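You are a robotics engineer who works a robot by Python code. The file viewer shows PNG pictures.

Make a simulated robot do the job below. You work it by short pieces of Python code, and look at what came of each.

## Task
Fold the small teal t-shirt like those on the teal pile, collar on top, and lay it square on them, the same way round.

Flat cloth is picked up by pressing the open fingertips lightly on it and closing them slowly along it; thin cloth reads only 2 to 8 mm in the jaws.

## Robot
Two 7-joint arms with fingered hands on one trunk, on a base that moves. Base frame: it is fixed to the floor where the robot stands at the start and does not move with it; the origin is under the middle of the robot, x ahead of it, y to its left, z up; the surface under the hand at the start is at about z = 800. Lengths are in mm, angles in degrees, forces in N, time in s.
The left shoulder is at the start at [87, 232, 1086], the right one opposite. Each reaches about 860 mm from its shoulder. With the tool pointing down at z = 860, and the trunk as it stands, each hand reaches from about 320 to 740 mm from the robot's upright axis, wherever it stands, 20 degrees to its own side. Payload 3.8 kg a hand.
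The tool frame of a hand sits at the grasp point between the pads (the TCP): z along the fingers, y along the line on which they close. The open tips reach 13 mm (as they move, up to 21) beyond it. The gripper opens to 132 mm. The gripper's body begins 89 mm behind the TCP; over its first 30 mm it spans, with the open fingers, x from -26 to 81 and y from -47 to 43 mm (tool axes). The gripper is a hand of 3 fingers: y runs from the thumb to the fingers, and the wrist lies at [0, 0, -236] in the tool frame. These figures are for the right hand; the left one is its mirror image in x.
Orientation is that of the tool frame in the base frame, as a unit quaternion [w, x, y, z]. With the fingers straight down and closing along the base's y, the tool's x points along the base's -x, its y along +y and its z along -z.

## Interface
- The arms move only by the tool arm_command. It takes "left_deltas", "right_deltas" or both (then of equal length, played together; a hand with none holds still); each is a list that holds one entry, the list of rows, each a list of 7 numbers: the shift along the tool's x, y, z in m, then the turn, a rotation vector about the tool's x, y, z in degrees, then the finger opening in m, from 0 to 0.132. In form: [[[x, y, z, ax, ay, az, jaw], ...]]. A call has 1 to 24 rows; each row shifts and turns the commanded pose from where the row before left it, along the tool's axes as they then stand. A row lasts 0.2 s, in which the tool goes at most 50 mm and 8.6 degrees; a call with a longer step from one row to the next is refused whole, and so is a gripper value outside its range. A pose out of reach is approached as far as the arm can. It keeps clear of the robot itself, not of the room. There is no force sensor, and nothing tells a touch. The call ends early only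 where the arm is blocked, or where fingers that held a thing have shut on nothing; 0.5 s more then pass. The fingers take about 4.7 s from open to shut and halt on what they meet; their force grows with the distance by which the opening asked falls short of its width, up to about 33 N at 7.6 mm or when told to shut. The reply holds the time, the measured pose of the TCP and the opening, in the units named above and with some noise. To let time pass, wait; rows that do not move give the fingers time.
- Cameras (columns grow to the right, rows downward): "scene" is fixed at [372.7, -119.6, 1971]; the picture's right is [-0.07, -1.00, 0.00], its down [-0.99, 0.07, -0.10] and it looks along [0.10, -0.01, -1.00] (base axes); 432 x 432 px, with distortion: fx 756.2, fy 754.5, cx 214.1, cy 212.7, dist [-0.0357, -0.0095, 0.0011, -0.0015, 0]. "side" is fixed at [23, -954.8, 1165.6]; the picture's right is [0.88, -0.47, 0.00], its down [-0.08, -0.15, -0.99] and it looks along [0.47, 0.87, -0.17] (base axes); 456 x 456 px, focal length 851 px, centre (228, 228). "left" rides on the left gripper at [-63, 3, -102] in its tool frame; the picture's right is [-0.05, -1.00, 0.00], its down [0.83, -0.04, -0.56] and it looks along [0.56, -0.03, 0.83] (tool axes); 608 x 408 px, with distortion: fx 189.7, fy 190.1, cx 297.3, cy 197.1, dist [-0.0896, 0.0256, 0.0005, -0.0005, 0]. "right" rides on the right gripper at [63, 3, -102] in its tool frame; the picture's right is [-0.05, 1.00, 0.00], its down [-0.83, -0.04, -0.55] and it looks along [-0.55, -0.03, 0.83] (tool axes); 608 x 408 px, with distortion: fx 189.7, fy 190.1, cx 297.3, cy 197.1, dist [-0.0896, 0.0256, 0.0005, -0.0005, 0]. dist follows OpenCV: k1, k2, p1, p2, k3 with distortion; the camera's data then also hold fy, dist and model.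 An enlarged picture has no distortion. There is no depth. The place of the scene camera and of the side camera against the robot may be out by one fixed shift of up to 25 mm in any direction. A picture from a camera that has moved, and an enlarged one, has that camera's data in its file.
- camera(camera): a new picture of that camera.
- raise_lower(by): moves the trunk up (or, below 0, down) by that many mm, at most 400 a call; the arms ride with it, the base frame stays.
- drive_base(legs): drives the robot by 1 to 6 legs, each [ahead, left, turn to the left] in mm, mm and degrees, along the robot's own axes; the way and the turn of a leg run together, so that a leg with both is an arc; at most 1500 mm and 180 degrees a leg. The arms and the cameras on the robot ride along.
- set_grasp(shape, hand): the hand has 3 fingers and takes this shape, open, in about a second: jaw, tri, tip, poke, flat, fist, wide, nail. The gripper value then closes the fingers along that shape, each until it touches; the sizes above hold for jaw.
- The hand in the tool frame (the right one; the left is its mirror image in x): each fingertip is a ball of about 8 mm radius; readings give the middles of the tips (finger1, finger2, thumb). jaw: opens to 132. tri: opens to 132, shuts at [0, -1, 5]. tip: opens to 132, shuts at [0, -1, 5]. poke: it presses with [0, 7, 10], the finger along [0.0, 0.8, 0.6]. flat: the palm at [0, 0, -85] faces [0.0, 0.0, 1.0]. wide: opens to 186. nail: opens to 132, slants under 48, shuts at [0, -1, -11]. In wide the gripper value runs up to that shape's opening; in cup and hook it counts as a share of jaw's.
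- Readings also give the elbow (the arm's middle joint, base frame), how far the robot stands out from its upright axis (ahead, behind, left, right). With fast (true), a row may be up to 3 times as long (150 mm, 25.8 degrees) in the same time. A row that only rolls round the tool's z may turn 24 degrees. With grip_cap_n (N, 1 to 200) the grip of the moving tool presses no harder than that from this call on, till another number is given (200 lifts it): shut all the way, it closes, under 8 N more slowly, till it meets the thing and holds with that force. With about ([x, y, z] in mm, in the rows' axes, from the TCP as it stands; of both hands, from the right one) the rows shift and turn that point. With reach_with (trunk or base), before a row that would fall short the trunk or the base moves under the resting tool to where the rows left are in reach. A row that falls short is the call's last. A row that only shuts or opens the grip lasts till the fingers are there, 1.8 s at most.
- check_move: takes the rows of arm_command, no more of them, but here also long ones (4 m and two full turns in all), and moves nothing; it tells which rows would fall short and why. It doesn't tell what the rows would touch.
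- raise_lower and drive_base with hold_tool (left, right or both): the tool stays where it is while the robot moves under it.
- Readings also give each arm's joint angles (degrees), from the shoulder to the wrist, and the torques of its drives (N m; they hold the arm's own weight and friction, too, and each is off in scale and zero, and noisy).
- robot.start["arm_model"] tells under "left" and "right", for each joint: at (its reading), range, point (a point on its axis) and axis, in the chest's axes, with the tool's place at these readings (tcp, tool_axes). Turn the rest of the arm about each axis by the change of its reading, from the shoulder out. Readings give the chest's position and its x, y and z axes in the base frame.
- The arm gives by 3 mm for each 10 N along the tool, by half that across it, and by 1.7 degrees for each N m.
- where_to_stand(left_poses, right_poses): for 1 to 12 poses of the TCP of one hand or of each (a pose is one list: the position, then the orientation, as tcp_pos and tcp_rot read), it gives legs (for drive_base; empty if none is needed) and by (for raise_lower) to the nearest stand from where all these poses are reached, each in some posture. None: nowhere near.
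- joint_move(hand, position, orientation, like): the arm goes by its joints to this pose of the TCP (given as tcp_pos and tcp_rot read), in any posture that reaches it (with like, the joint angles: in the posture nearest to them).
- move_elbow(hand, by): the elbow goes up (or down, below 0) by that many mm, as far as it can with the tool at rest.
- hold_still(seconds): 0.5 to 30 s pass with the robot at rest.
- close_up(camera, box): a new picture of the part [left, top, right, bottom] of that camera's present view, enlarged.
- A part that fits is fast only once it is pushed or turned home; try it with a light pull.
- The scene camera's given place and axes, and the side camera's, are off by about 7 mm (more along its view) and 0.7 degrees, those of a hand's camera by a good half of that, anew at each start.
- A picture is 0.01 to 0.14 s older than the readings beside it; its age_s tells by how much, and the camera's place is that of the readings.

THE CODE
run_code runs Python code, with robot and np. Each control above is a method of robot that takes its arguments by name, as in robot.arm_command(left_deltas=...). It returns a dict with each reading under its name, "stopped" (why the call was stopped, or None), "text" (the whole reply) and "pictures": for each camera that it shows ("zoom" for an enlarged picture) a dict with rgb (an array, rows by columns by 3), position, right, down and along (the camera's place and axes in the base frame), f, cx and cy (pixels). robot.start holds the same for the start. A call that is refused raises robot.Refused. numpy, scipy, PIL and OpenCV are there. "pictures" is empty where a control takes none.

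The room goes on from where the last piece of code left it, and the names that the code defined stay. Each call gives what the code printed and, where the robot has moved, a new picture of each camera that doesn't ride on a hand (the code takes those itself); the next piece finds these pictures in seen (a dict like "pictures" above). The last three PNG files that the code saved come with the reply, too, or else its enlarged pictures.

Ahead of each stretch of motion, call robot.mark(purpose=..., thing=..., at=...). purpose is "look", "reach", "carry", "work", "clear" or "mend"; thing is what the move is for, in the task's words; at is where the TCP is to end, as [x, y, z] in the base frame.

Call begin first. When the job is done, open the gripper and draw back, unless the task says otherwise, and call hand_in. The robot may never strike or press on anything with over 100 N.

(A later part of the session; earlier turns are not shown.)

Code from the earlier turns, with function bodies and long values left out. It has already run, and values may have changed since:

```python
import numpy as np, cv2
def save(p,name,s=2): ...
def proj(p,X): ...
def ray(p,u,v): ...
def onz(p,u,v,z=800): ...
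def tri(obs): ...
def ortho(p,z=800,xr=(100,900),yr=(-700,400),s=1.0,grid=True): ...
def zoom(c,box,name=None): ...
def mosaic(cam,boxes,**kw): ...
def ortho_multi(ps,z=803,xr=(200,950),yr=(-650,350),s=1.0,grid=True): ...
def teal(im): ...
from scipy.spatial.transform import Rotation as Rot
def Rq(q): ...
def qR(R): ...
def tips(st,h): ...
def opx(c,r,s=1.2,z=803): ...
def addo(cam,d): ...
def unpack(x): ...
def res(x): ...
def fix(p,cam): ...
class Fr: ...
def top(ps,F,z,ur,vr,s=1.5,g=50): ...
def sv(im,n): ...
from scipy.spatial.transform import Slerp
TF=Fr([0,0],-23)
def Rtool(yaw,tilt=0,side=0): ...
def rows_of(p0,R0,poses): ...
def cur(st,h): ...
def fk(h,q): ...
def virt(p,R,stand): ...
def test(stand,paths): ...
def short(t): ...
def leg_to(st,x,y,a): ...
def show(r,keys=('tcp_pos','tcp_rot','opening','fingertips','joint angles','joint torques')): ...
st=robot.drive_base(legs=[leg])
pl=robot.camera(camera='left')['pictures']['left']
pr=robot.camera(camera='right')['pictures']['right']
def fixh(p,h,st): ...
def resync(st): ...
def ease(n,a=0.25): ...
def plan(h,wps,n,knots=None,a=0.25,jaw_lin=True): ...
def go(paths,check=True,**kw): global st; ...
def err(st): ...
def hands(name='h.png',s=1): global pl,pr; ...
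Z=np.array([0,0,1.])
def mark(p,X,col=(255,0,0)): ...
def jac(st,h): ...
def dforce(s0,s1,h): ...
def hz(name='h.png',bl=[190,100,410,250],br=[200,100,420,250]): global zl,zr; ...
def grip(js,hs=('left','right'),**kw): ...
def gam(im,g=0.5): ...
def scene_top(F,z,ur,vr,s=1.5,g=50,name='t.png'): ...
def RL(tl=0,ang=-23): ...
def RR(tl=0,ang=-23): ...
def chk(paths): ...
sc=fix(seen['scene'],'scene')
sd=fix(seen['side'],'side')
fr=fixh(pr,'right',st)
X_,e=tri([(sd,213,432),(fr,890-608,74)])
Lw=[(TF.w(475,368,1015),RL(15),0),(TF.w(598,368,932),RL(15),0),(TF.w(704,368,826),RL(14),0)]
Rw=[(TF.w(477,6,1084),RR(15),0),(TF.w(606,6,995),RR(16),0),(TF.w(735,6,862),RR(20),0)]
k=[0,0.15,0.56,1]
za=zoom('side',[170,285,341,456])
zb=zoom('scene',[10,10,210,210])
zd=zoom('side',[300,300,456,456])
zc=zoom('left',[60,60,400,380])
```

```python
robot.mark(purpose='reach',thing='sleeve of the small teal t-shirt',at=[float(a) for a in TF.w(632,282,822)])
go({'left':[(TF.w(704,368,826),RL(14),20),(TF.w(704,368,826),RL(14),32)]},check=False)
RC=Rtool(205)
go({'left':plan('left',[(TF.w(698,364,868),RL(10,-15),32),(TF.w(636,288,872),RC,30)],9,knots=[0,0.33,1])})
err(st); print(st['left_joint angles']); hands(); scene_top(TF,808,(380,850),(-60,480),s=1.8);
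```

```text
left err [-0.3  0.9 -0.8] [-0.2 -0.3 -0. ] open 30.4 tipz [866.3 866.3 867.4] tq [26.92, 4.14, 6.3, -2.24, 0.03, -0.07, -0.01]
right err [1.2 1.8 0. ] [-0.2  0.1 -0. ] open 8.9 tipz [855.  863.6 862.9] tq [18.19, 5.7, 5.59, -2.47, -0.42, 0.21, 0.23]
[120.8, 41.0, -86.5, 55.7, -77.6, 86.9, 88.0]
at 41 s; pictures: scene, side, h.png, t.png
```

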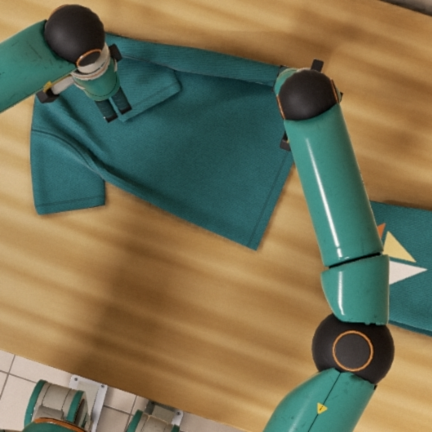

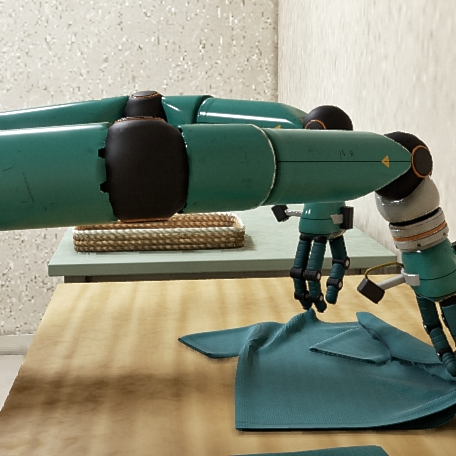

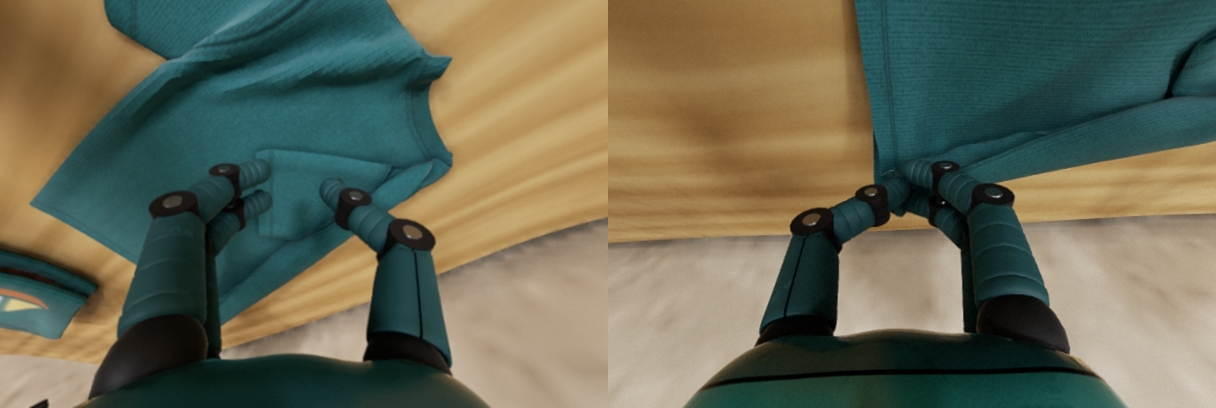

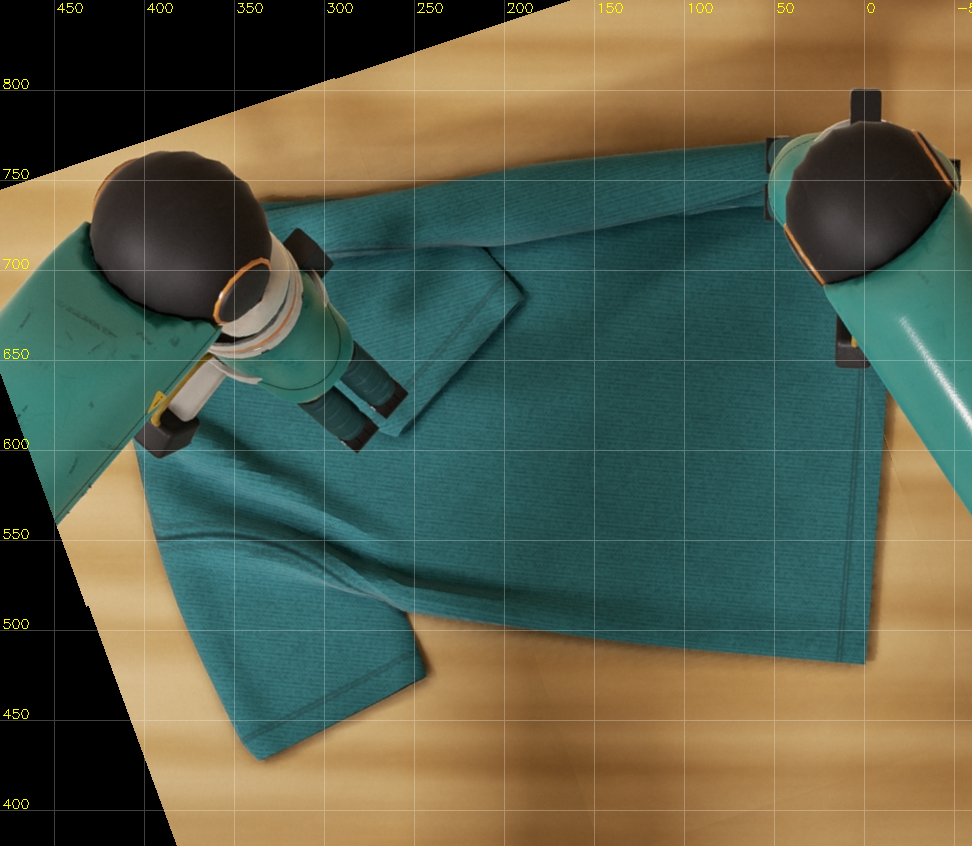

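```python
Lz=[pl,zoom('left',[230,100,470,260]),zoom('left',[330,30,480,200])]
fLz=[fixh(p,'left',st) for p in Lz]
sv(gam(top(fLz,TF,812,(520,800),(150,460),s=3,g=25),0.8),'a.png'); sv(gam(Lz[1]['rgb'],0.8),'b.png')
za=zoom('side',[290,290,420,400]); sv(gam(za['rgb'],0.8),'c.png'); print(TF.l(tips(st,'left')).round(1))
```

```text
[[609.6 279.8 866.3]
 [628.8 263.4 866.3]
 [651.9 306.9 867.4]]
at 41 s; pictures: a.png, b.png, c.png
```

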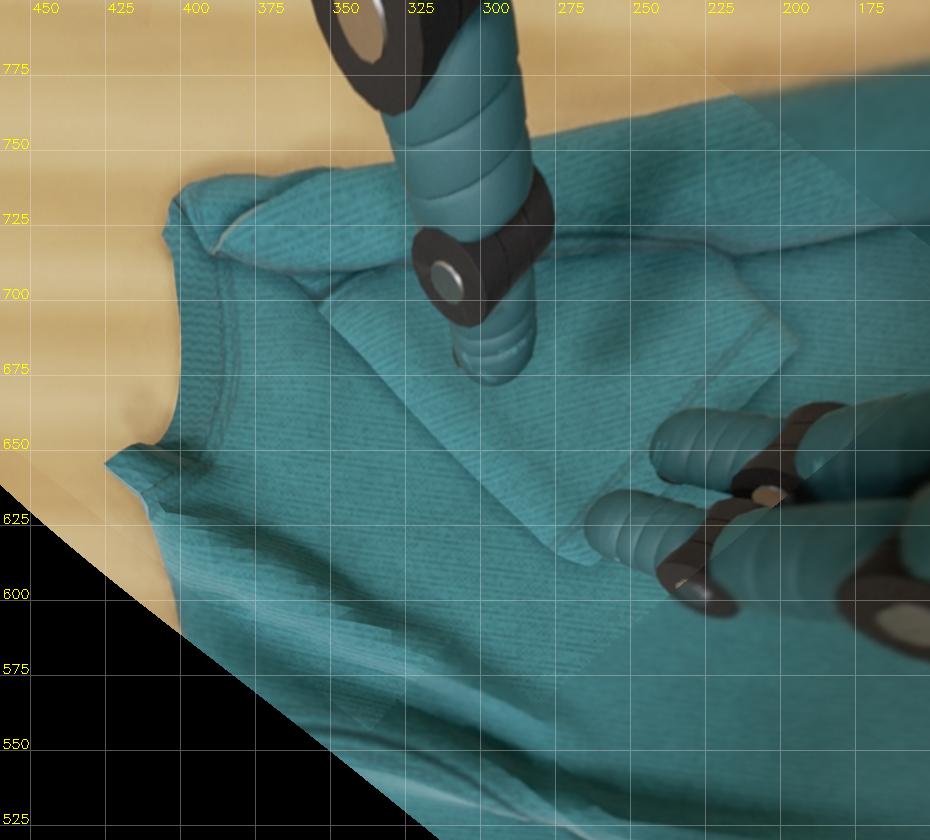

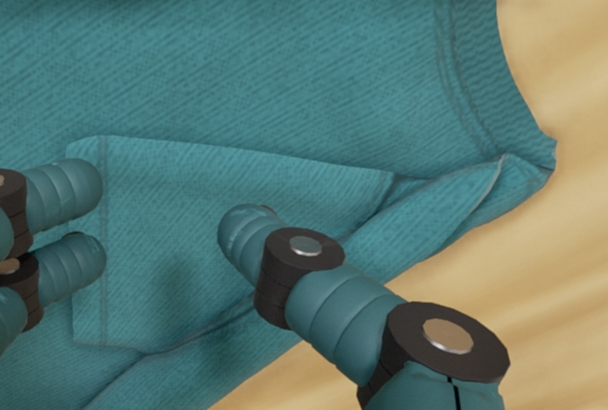

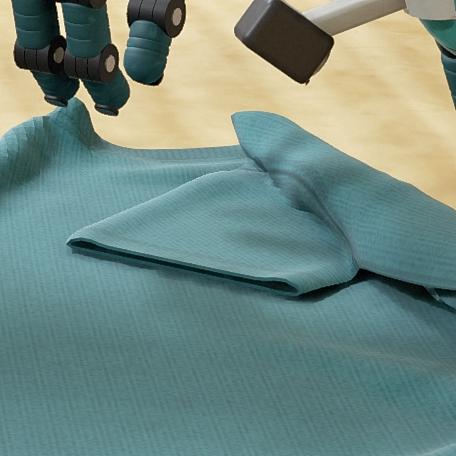

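```python
X_,e=tri([(fix(za,'side'),67,243),(fLz[1],68,143)]); print(TF.l(X_).round(1),e)
G=TF.w(642,280,0)
go({'left':plan('left',[(G+836*Z,RC,30),(G+820*Z,RC,30)],6)}); err(st)
hz(); zs=zoom('side',[290,290,400,400],'s.png')
```

```text
[611.3 261.8 805.6] [np.float64(0.8), np.float64(0.8)]
left err [-0.3  0.7 -1.1] [-0.3 -0.2  0.1] open 30.4 tipz [814.1 814.1 815.1] tq [27.46, 4.4, 6.05, -1.37, -0.11, -0.13, -0.01]
right err [1.2 1.7 0. ] [-0.2  0.1 -0. ] open 8.9 tipz [855.  863.6 862.9] tq [18.22, 5.22, 5.35, -2.59, -0.45, 0.17, 0.2]
at 42 s; pictures: scene, side, h.png, s.png
```

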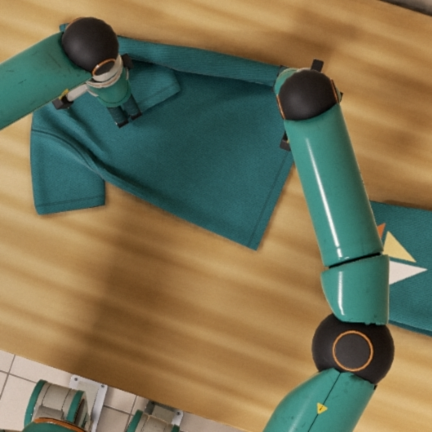

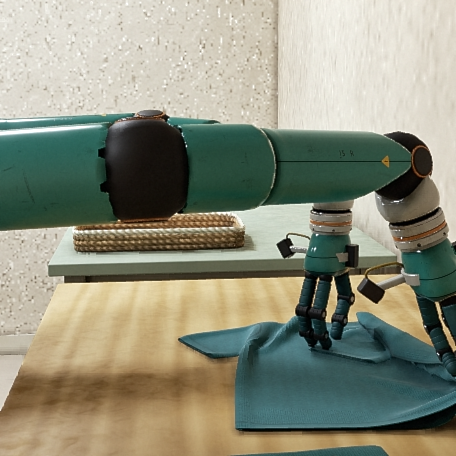

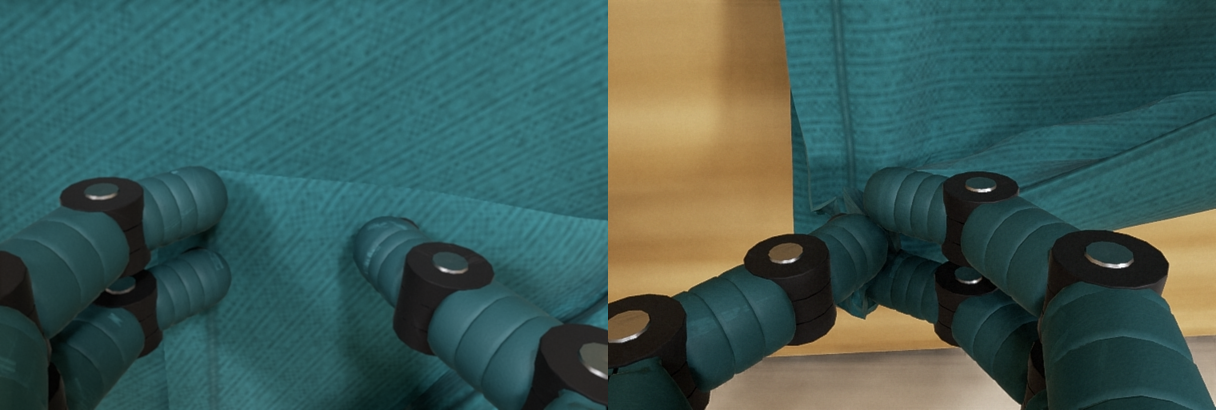

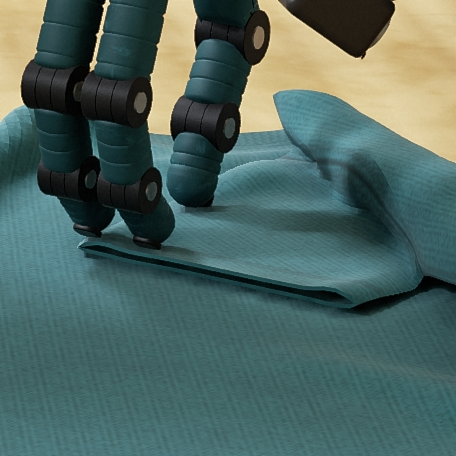

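```python
go({'left':[(G+z*Z,RC,j) for z,j in ((817.5,30),(817.5,24),(817.5,18),(817,12),(817,0),(817,0),(817,0))]},check=False); err(st); print(st['left_fingertips'])
hz(); zs=zoom('side',[290,290,400,400],'s.png')
```

```text
left err [-0.1  0.8 -0.7] [-0.3 -0.1  0.1] open 4.6 tipz [815.8 811.8 816.8] tq [27.26, 3.49, 5.83, -1.58, -0.12, -0.02, -0.04]
right err [1.1 1.7 0. ] [-0.2  0.1 -0. ] open 8.9 tipz [855.  863.6 862.9] tq [18.26, 5.38, 5.59, -2.49, -0.42, 0.18, 0.19]
[[-11.8, 1.4, 0.5], [12.2, 8.1, 4.5], [0.2, -1.3, -0.5]]
at 45 s; pictures: scene, side, h.png, s.png
```

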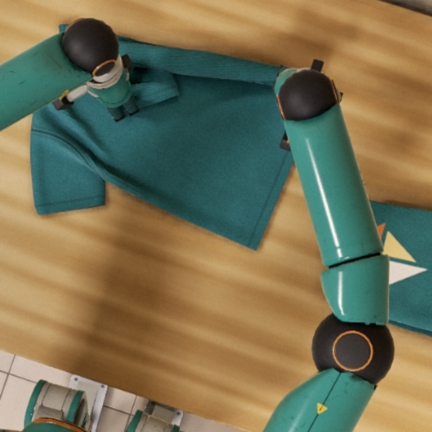

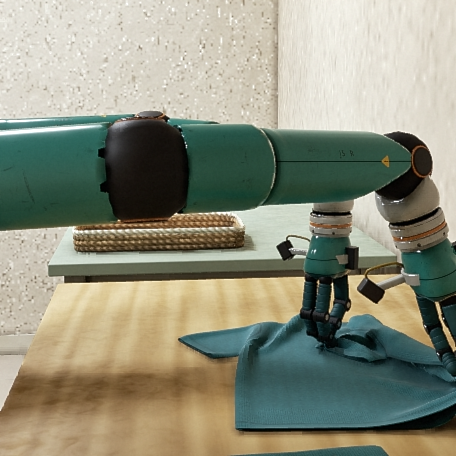

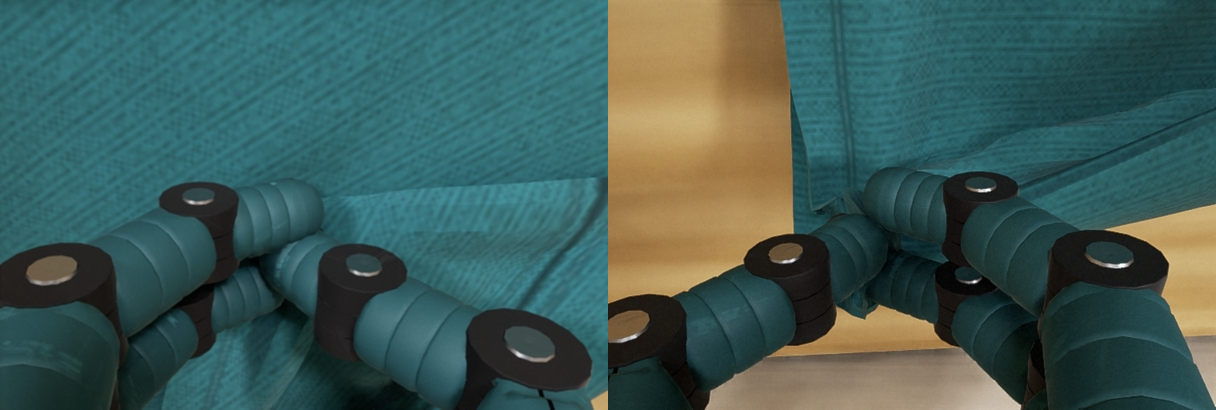

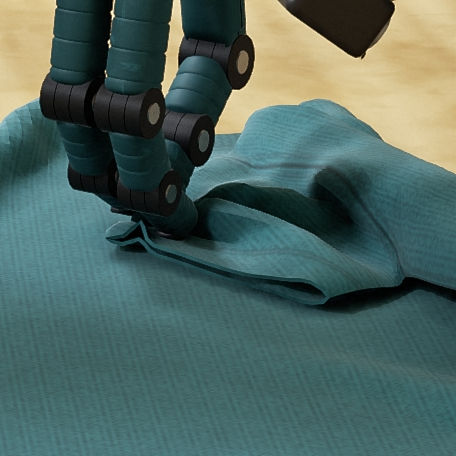

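```python
robot.mark(purpose='work',thing='far side of the small teal t-shirt',at=[float(a) for a in TF.w(790,316,930)])
def Rtl(yaw,tl,ang=-23):
    # vertical tool with y along yaw, then tips swung away from the robot (along table normal) by tl
    a=np.radians(ang); ax=np.array([np.sin(a),-np.cos(a),0])
    return Rot.from_rotvec(ax*np.radians(tl))*Rtool(yaw)
print(Rtl(200,20).apply([0,0,1]))
Lw=[(TF.w(660,290,875),Rtl(203,3),0),(TF.w(725,308,930),Rtl(197,14),0),(TF.w(790,316,932),Rtl(190,26),0)]
go({'left':plan('left',Lw,11),'right':plan('right',[(TF.w(742,8,862),RR(20),0)],11)})
err(st); hands(); scene_top(TF,806,(380,850),(-60,480),s=1.8);
```

```text
[ 0.3148312  -0.13363792 -0.93969262]
left err [-0.8  1.6 -1.4] [-0.2  0.  -0.1] open 0.0 tipz [926.4 937.5 930.8] tq [29.05, 4.54, 1.55, -1.28, -0.23, -0.41, 0.03]
right err [ 1.   1.4 -0.1] [-0.2  0.1 -0. ] open 8.9 tipz [854.9 863.5 862.8] tq [18.55, 5.93, 4.97, -2.5, -0.4, 0.16, 0.18]
at 48 s; pictures: scene, side, h.png, t.png
```

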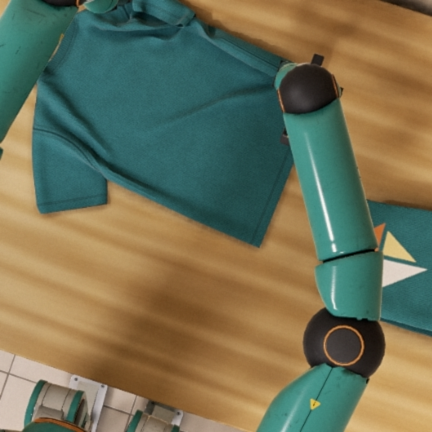

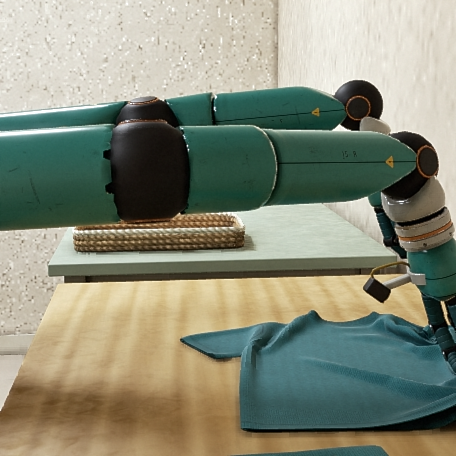

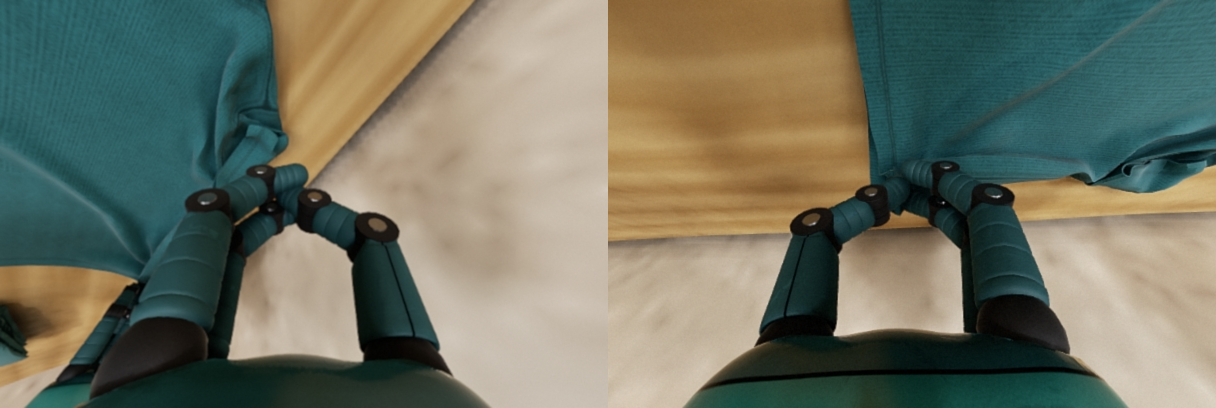

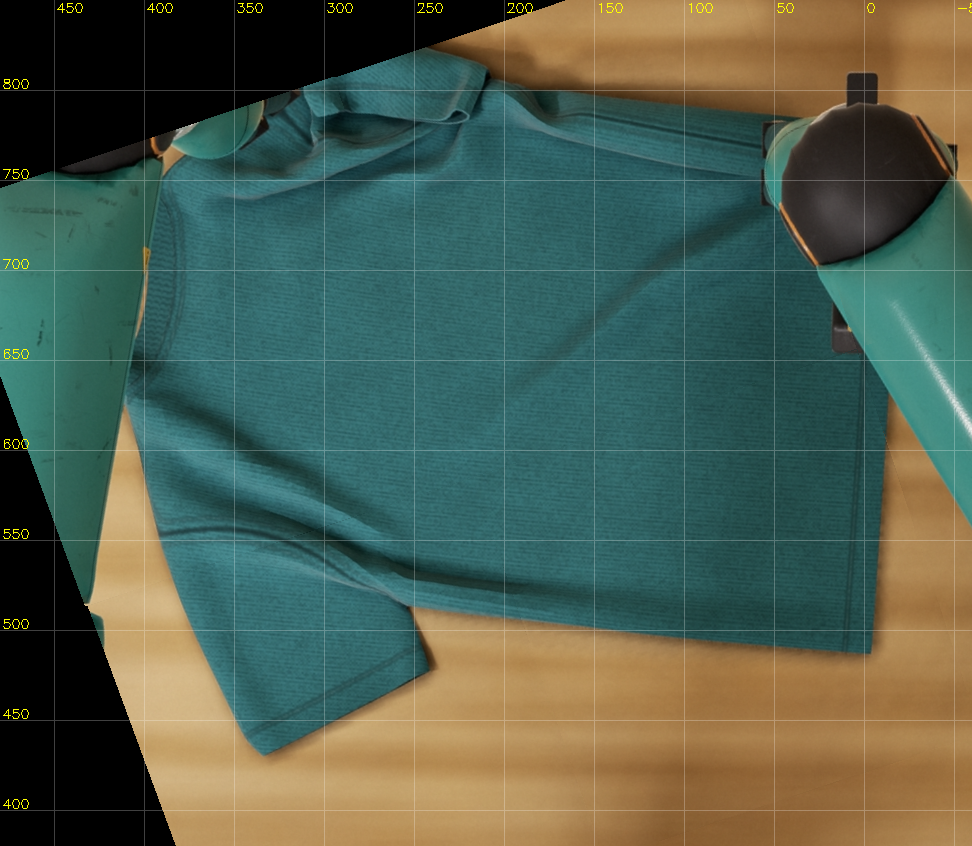

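```python
Lz=[pl,zoom('left',[170,70,330,230])]; fLz=[fixh(p,'left',st) for p in Lz]
zr_=zoom('right',[430,130,608,230]); zb=zoom('scene',[70,0,230,110]); za=zoom('side',[340,290,456,400])
save(gam(Lz[1]['rgb'],0.8),'a.png',2); save(np.hstack([gam(zb['rgb'],0.8),gam(za['rgb'][:432],0.8)]),'b.png',1); save(gam(zr_['rgb'],0.8),'c.png',2)
```

```text
at 48 s; pictures: a.png, b.png, c.png
```

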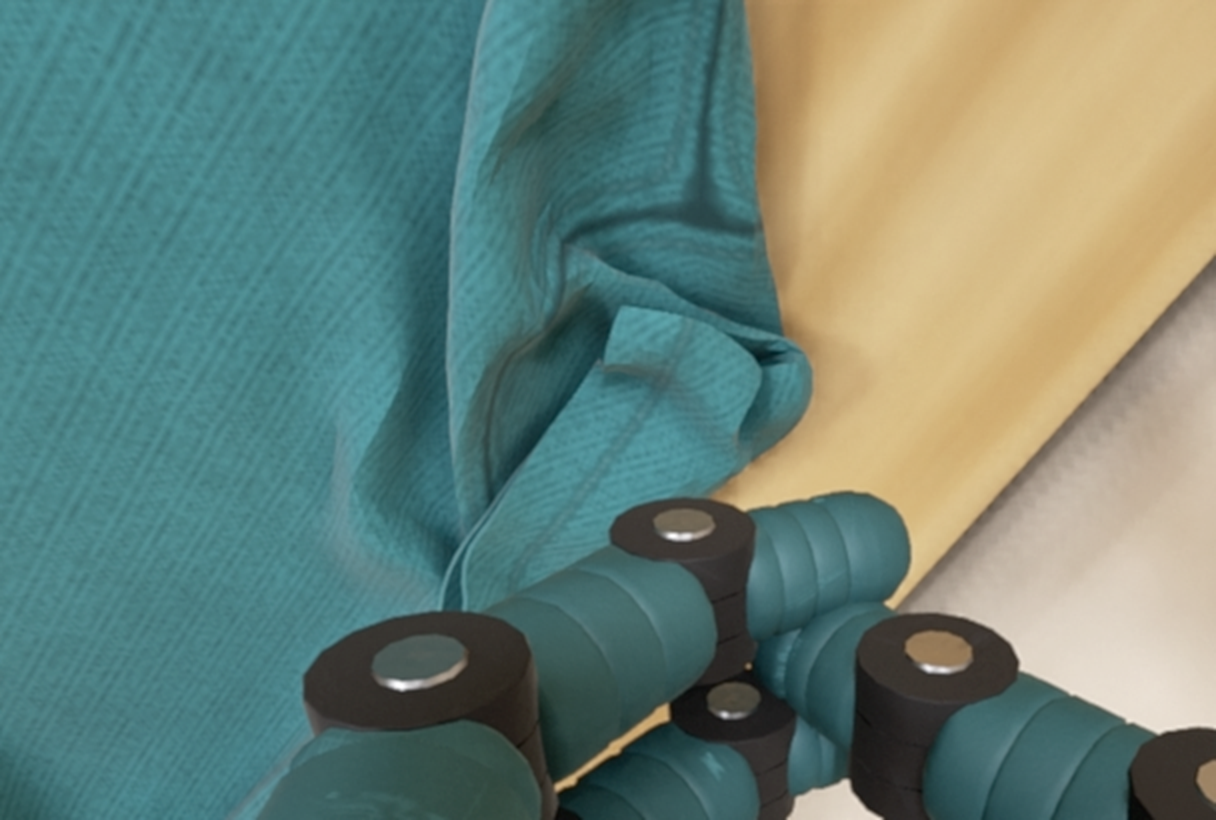

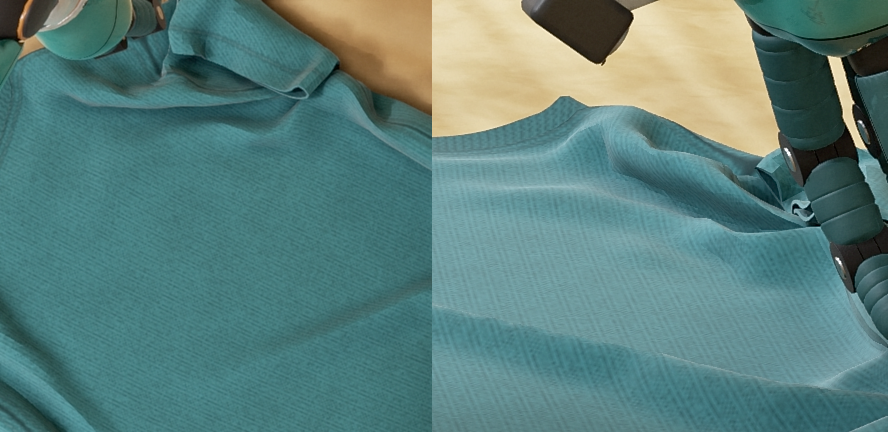

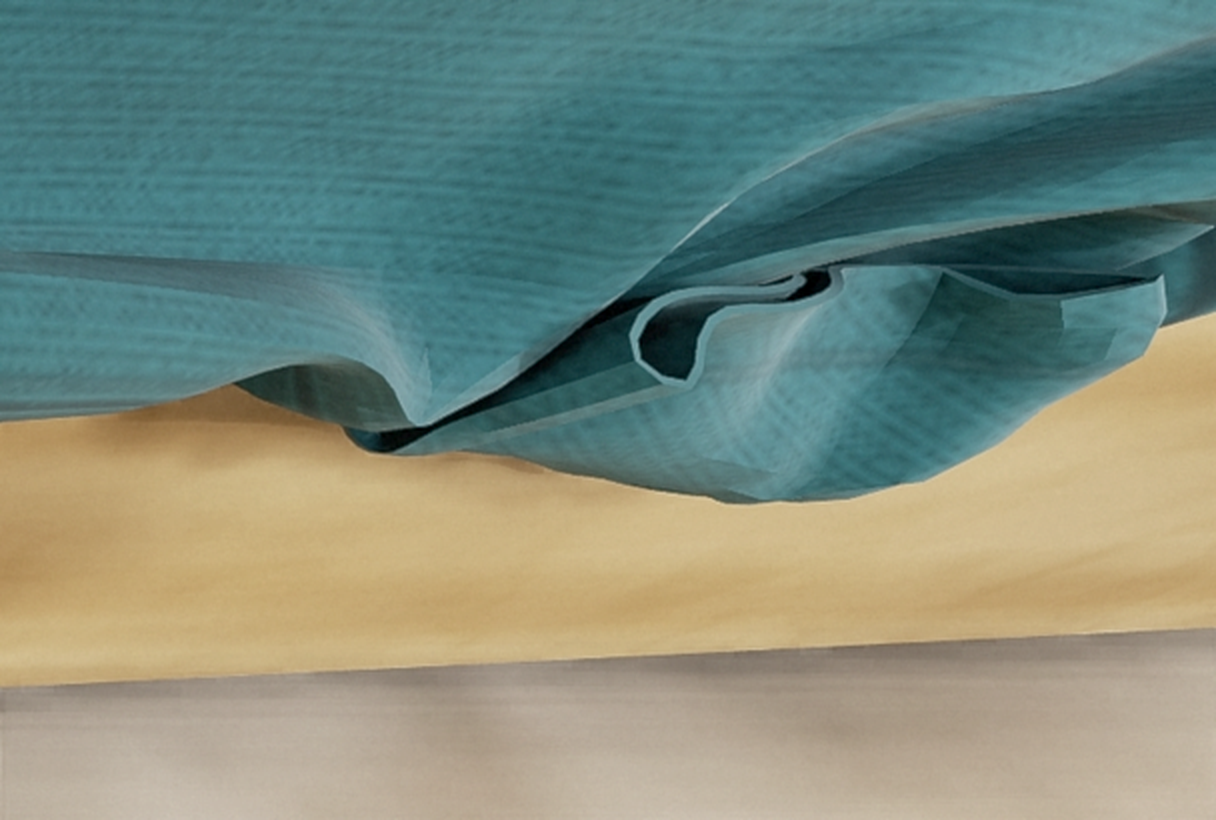

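```python
def pose(p,R): return [*map(float,p),*map(float,qR(R))]
print(robot.where_to_stand(left_poses=[pose(TF.w(805,275,815),Rtool(157))])['text'])
print(chk({'left':[(TF.w(805,275,815),Rtool(157),30)]}))
print(chk({'left':[(TF.w(805,275,815),Rtl(157,12),30)]}))
print(chk({'left':[(TF.w(805,275,815),Rtl(157,22),30)]}))
print(st['stands out'],st['trunk travel left (down, up)'])
```

```text
legs: [[75.0, 75.0, 0.0], [0.0, 0.0, -60.0]]
by: 0.0
left hand would fall short: row 1 (row 1: the arm is stretched; short by 125.0 mm and 41.0 degrees; no clear posture reaches the last pose from here; it does with the base 200.0 mm ahead and 0.0 to the left; with reach_with the robot looks for a place from which the rows are in reach)
left hand would fall short: row 1 (row 1: the arm is stretched; short by 125.0 mm and 36.0 degrees; no clear posture reaches the last pose from here; it does with the base 200.0 mm ahead and 0.0 to the left; with reach_with the robot looks for a place from which the rows are in reach)
left hand would fall short: row 1 (row 1: the arm is stretched; short by 125.0 mm and 33.0 degrees; no clear posture reaches the last pose from here; it does with the base 100.0 mm ahead and 0.0 to the left; it does with the tool turned by [-12.0, -28.0, 0.0] degrees about the base axes; with reach_with the robot looks for a place from which the rows are in reach)
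[830.0, 280.0, 300.0, 370.0] [-370.0, 112.0]
at 48 s; pictures: scene, side
```

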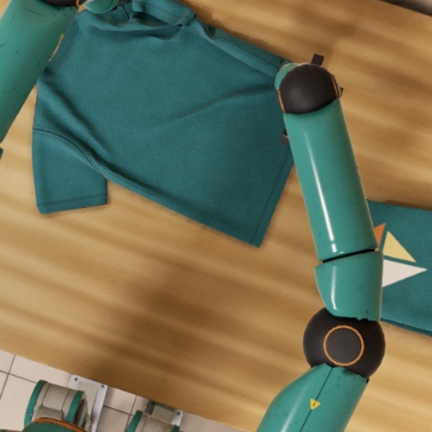

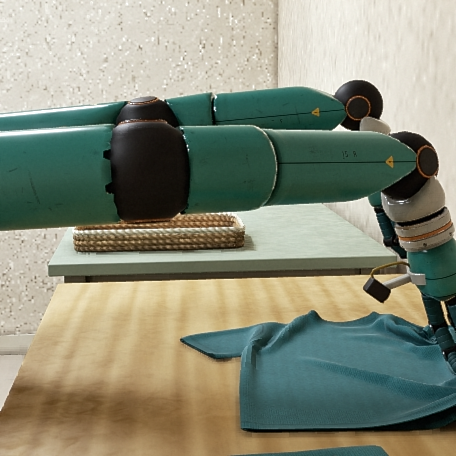

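```python
robot.mark(purpose='mend',thing='small teal t-shirt',at=[float(a) for a in TF.w(468,332,812)])
RC=Rtool(185)
pR=plan('right',[(TF.w(772,6,832),RR(29),0)],5); pR+=[(pR[-1][0],pR[-1][1],j) for j in (8,14,20,26,32)]
pL=plan('left',[(TF.w(640,325,930),Rtl(188,8),22),(TF.w(472,332,880),RC,38)],10)
r=go({'left':pL,'right':pR})
if r:
    RH=Rtool(-28+90)
    pR=plan('right',[(TF.w(745,8,880),RR(24),34),(TF.w(600,20,890),RR(8,-26),34),(TF.w(505,28,850),RH,34)],11)
    pL=plan('left',[(TF.w(470,332,850),RC,38)],11)
    go({'left':pL,'right':pR}); err(st); hands(); scene_top(TF,804,(380,850),(-60,480),s=1.8);
```

```text
left err [ 0.2  0.7 -0.9] [-0.   0.2  0.1] open 37.0 tipz [844.  844.2 845. ] tq [20.09, 2.88, 7.75, -1.3, -0.06, -0.07, -0.03]
right err [ 0.4  1.9 -0.7] [-0.1  0.  -0.2] open 32.3 tipz [844.7 844.  845.9] tq [14.19, 4.55, 6.9, -2.77, -0.24, -0.03, 0.21]
at 53 s; pictures: scene, side, h.png, t.png
```

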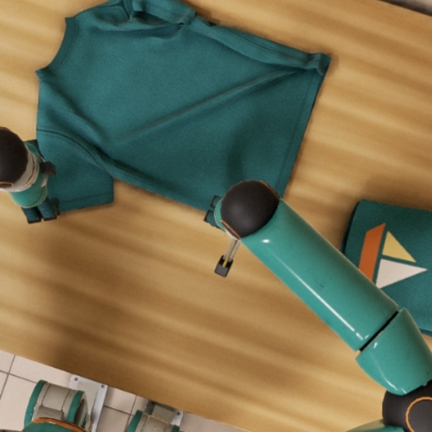

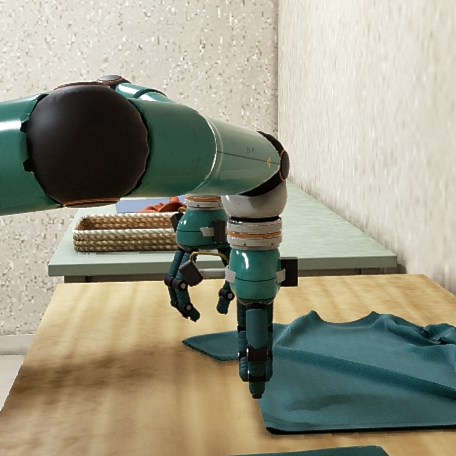

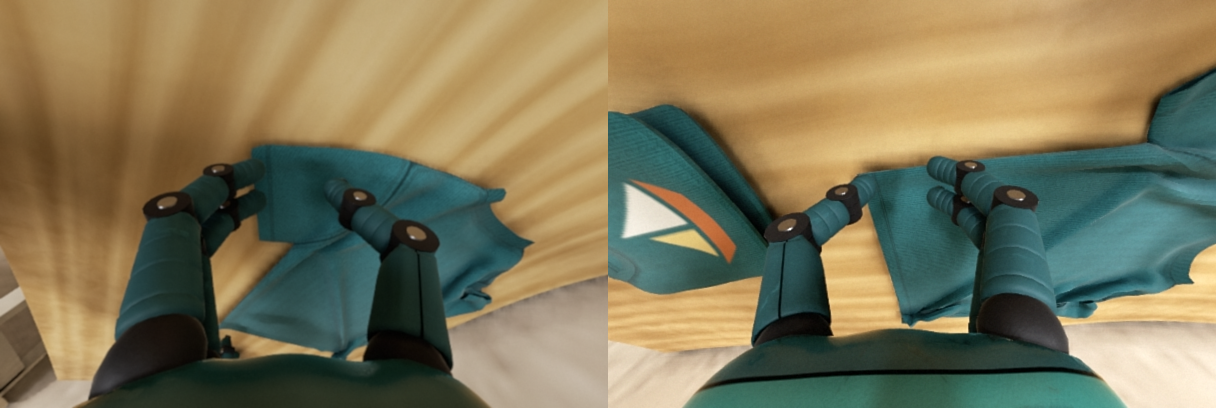

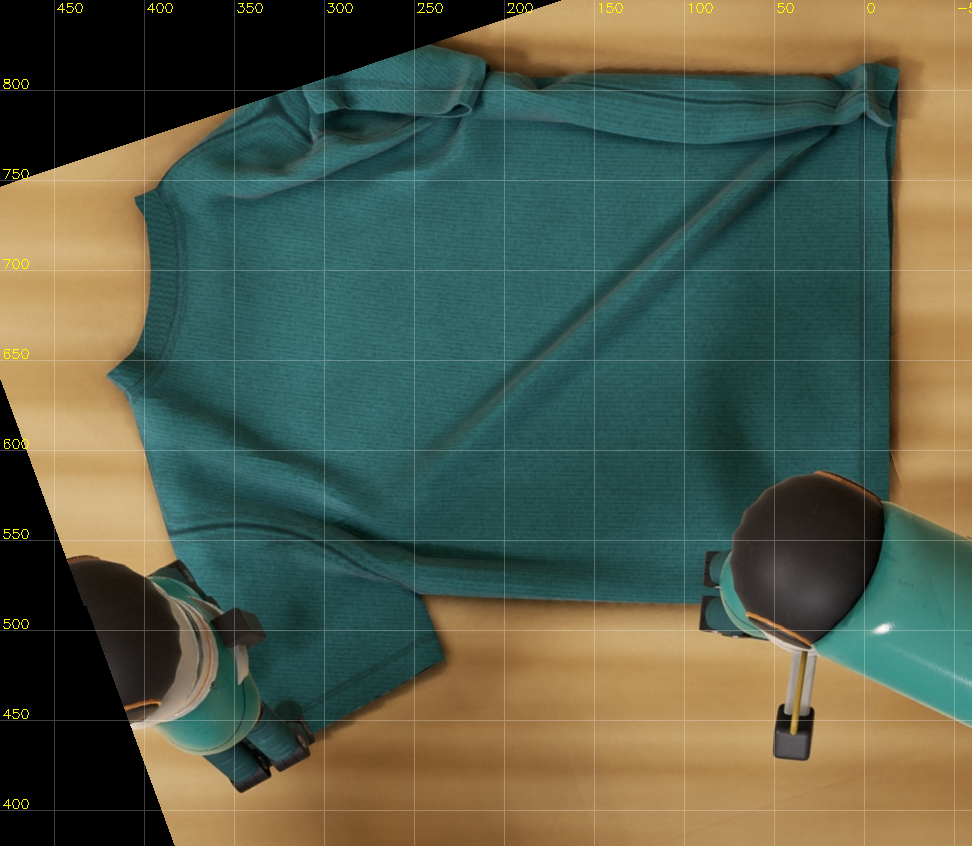

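```python
def htop(h,z,ur,vr,s=3,g=25,F=None,boxes=([190,90,420,250],),tipz=None):
    F=F or TF
    ps=[robot.camera(camera=h)['pictures'][h]]+[zoom(h,b) for b in boxes]
    im=gam(top([fixh(p,h,st) for p in ps],F,z,ur,vr,s,g),0.8)
    for u,v,_ in F.l(tips(st,h)): cv2.circle(im,(int((vr[1]-v)*s),int((ur[1]-u)*s)),int(8*s),(255,0,0),1)
    return im
sv(np.hstack([htop('left',804,(400,600),(220,420)),htop('right',804,(440,640),(-60,140))]),'a.png')
print(TF.l(tips(st,'left')).round(1),TF.l(tips(st,'right')).round(1))
```

```text
[[440.4 331.3 844. ]
 [451.4 308.6 844.2]
 [494.8 345.3 845. ]] [[495.2  56.1 844.7]
 [518.8  53.8 844. ]
 [502.3   4.3 845.9]]
at 53 s; pictures: a.png
```

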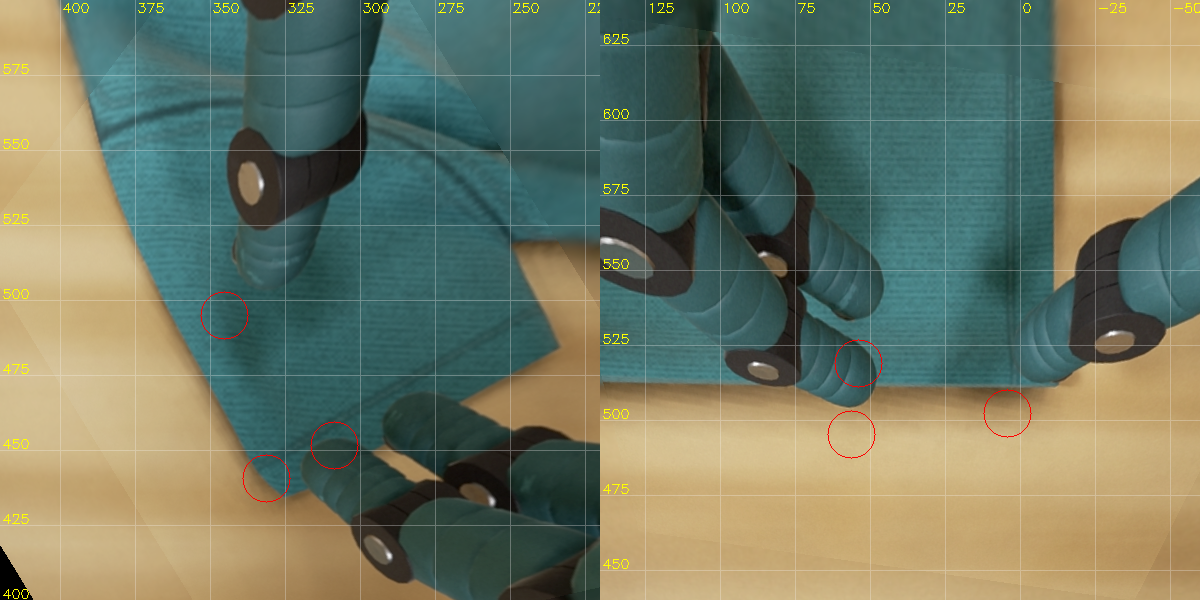

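```python
GL=TF.w(479,328,0); GR=TF.w(528,19,0); RH=Rtool(67)
go({'left':plan('left',[(GL+826*Z,RC,38),(GL+811.5*Z,RC,38)],6),'right':plan('right',[(GR+828*Z,RH,35),(GR+810.5*Z,RH,35)],6)}); err(st)
seq=((0,30),(0,24),(0,18),(-0.5,12),(-1,0),(-1,0),(-1,0))
go({'left':[(GL+(811.5+d)*Z,RC,j) for d,j in seq],'right':[(GR+(810.5+d)*Z,RH,j) for d,j in seq]},check=False); err(st); print(st['left_fingertips'],st['right_fingertips'])
hz(); zs=zoom('side',[170,300,326,456],'s.png')
```

```text
left err [-0.1  0.   1.9] [0.1 0.2 0.1] open 37.6 tipz [808.2 808.5 809.3] tq [18.34, 2.32, 6.17, -1.02, -0.1, -0.18, 0.01]
right err [0.9 1.8 1.5] [-0.2  0.2 -0. ] open 33.7 tipz [807.4 806.8 808.5] tq [12.36, 3.92, 5.64, -1.94, -0.28, 0.0, 0.25]
left err [ 0.1 -0.1  1.2] [-0.   0.2  0.1] open 8.6 tipz [807.7 808.2 812.9] tq [18.77, 2.19, 6.35, -0.92, -0.06, -0.02, -0.03]
right err [0.6 1.9 0.5] [-0.2  0.2 -0. ] open 11.2 tipz [806.5 807.4 809.5] tq [13.74, 4.64, 6.05, -1.72, -0.2, -0.2, 0.25]
[[-11.9, 9.4, 4.0], [12.3, 6.8, 3.5], [0.3, -2.0, -1.2]] [[12.0, 9.7, 3.6], [-11.6, 8.9, 2.6], [0.0, -5.3, 0.5]]
at 57 s; pictures: scene, side, h.png, s.png
```

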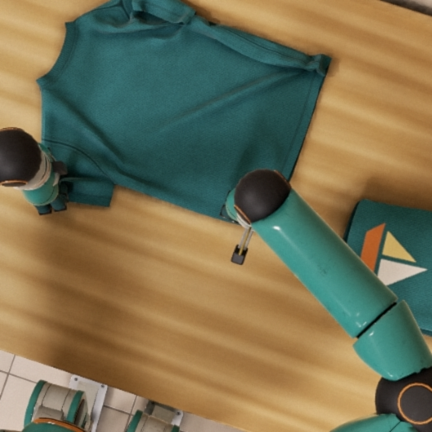

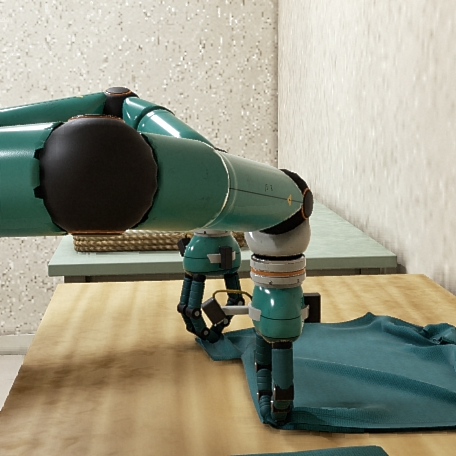

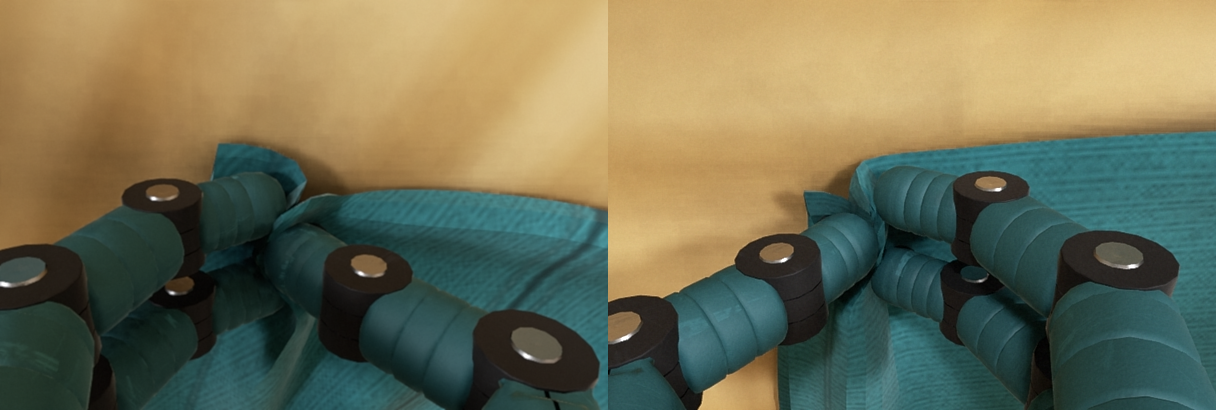

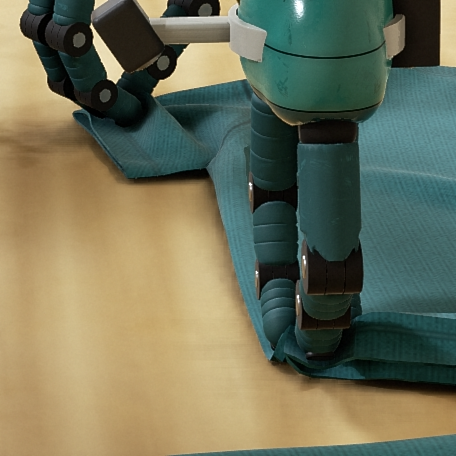

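```python
robot.mark(purpose='work',thing='near side of the small teal t-shirt',at=[float(a) for a in TF.w(310,332,832)])
go({'left':plan('left',[(TF.w(455,329,830),RC,0),(TF.w(308,332,832),RC,0)],12),'right':plan('right',[(TF.w(506,20,828),RH,0),(TF.w(363,24,830),RH,0)],12)})
err(st); hands(); scene_top(TF,804,(260,780),(-60,480),s=1.8);
```

```text
left err [0.1 0.4 0.5] [-0.2 -0.   0.1] open 7.9 tipz [828.5 829.  832.9] tq [15.27, 3.69, 5.64, -0.41, -0.04, 0.1, 0.0]
right err [1.  1.8 0.1] [-0.2  0.2 -0. ] open 8.2 tipz [826.5 827.  830.5] tq [10.58, 3.01, 5.61, -2.32, -0.24, -0.2, 0.23]
at 61 s; pictures: scene, side, h.png, t.png
```

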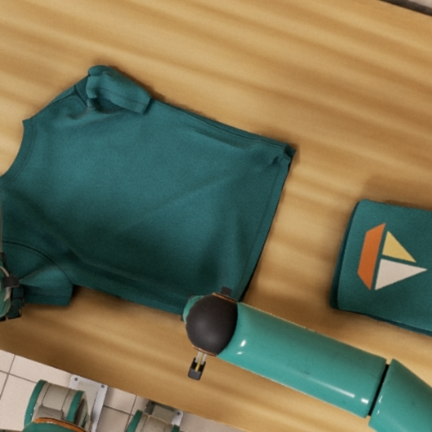

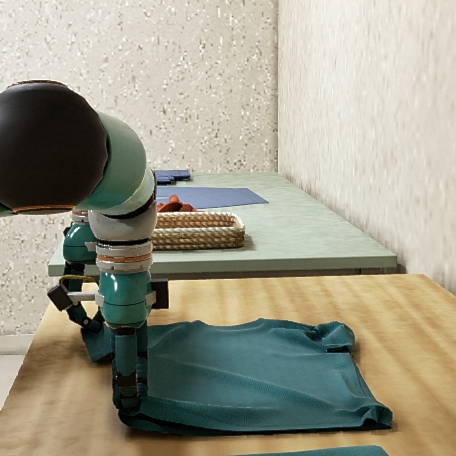

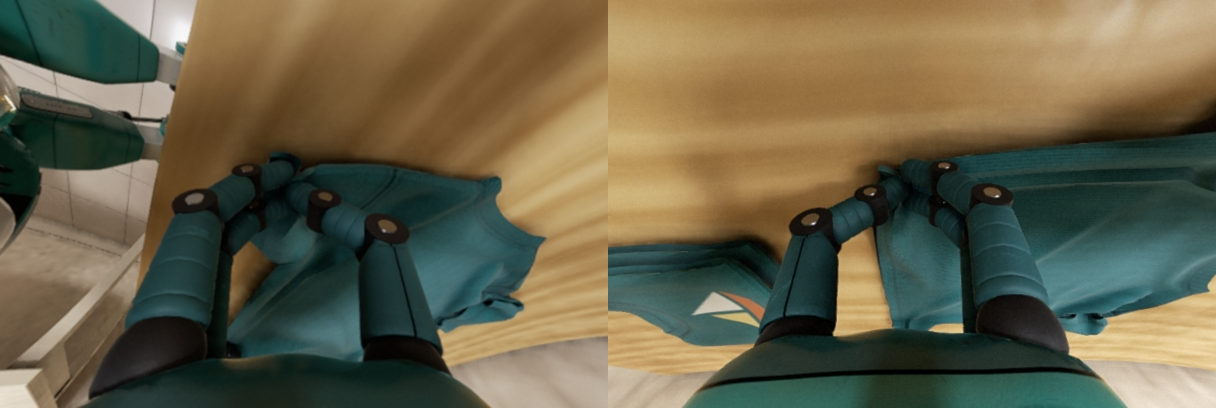

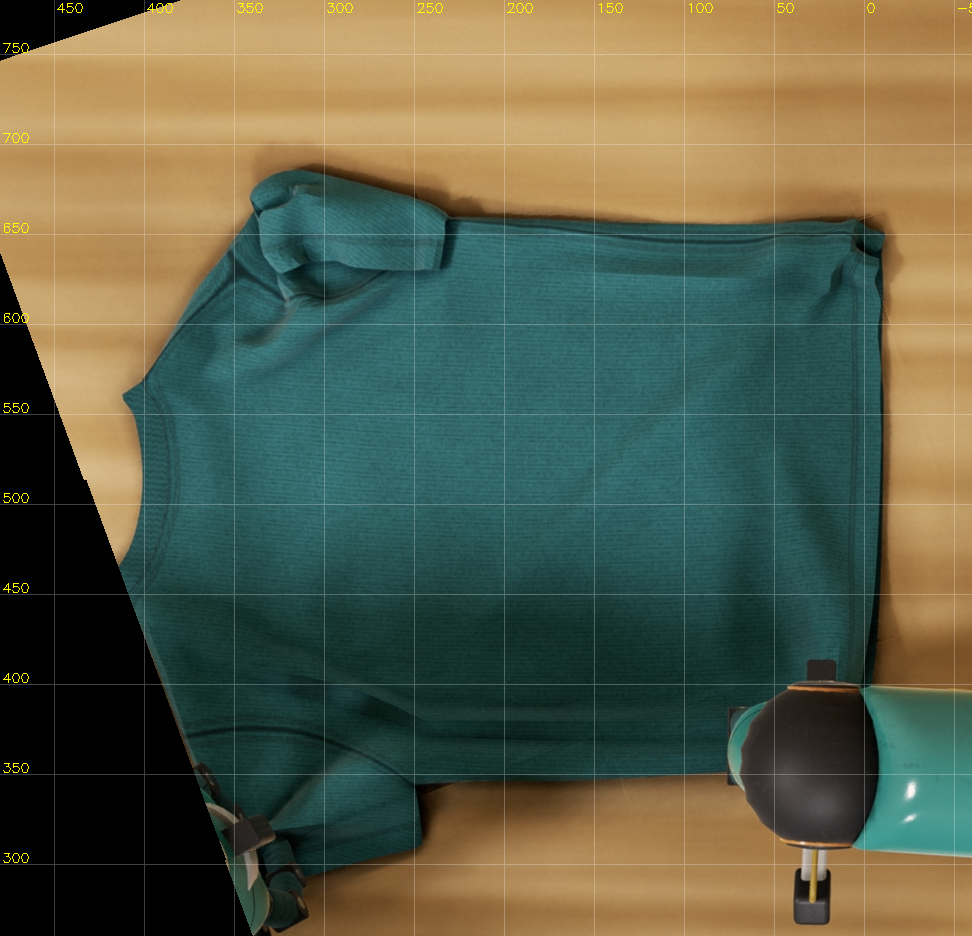

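```python
def arc(n0,n1,t0,t1,z0,z1,h,R0,R1,m=6,F=None):
    F=F or TF; out=[]; sl=Slerp([0,1],Rot.concatenate([R0,R1]))
    for i in range(1,m+1):
        a=np.pi*i/m; s=(1-np.cos(a))/2
        out.append((F.w(n0+(n1-n0)*s,t0+(t1-t0)*s,z0+(z1-z0)*s+h*np.sin(a)),sl(i/m),0))
    return out
robot.mark(purpose='work',thing='near side of the small teal t-shirt',at=[float(a) for a in TF.w(526,334,830)])
k=np.linspace(0,1,7)
go({'left':plan('left',arc(308,526,332,334,832,834,78,RC,Rtool(135)),14,knots=k),'right':plan('right',arc(363,473,24,24,830,830,34,RH,RH),14,knots=k)})
err(st); hands(); scene_top(TF,808,(260,780),(-60,480),s=1.8);
```

```text
left err [-0.1  0.3  0. ] [-0.3  0.2 -0. ] open 7.9 tipz [830.  830.6 835.3] tq [21.95, 4.27, 7.61, 0.25, -0.17, -0.05, 0.02]
right err [ 1.4  1.6 -0.2] [-0.2  0.2 -0. ] open 8.2 tipz [826.2 826.7 830.2] tq [13.29, 3.88, 6.62, -2.32, -0.25, -0.15, 0.24]
at 64 s; pictures: scene, side, h.png, t.png
```

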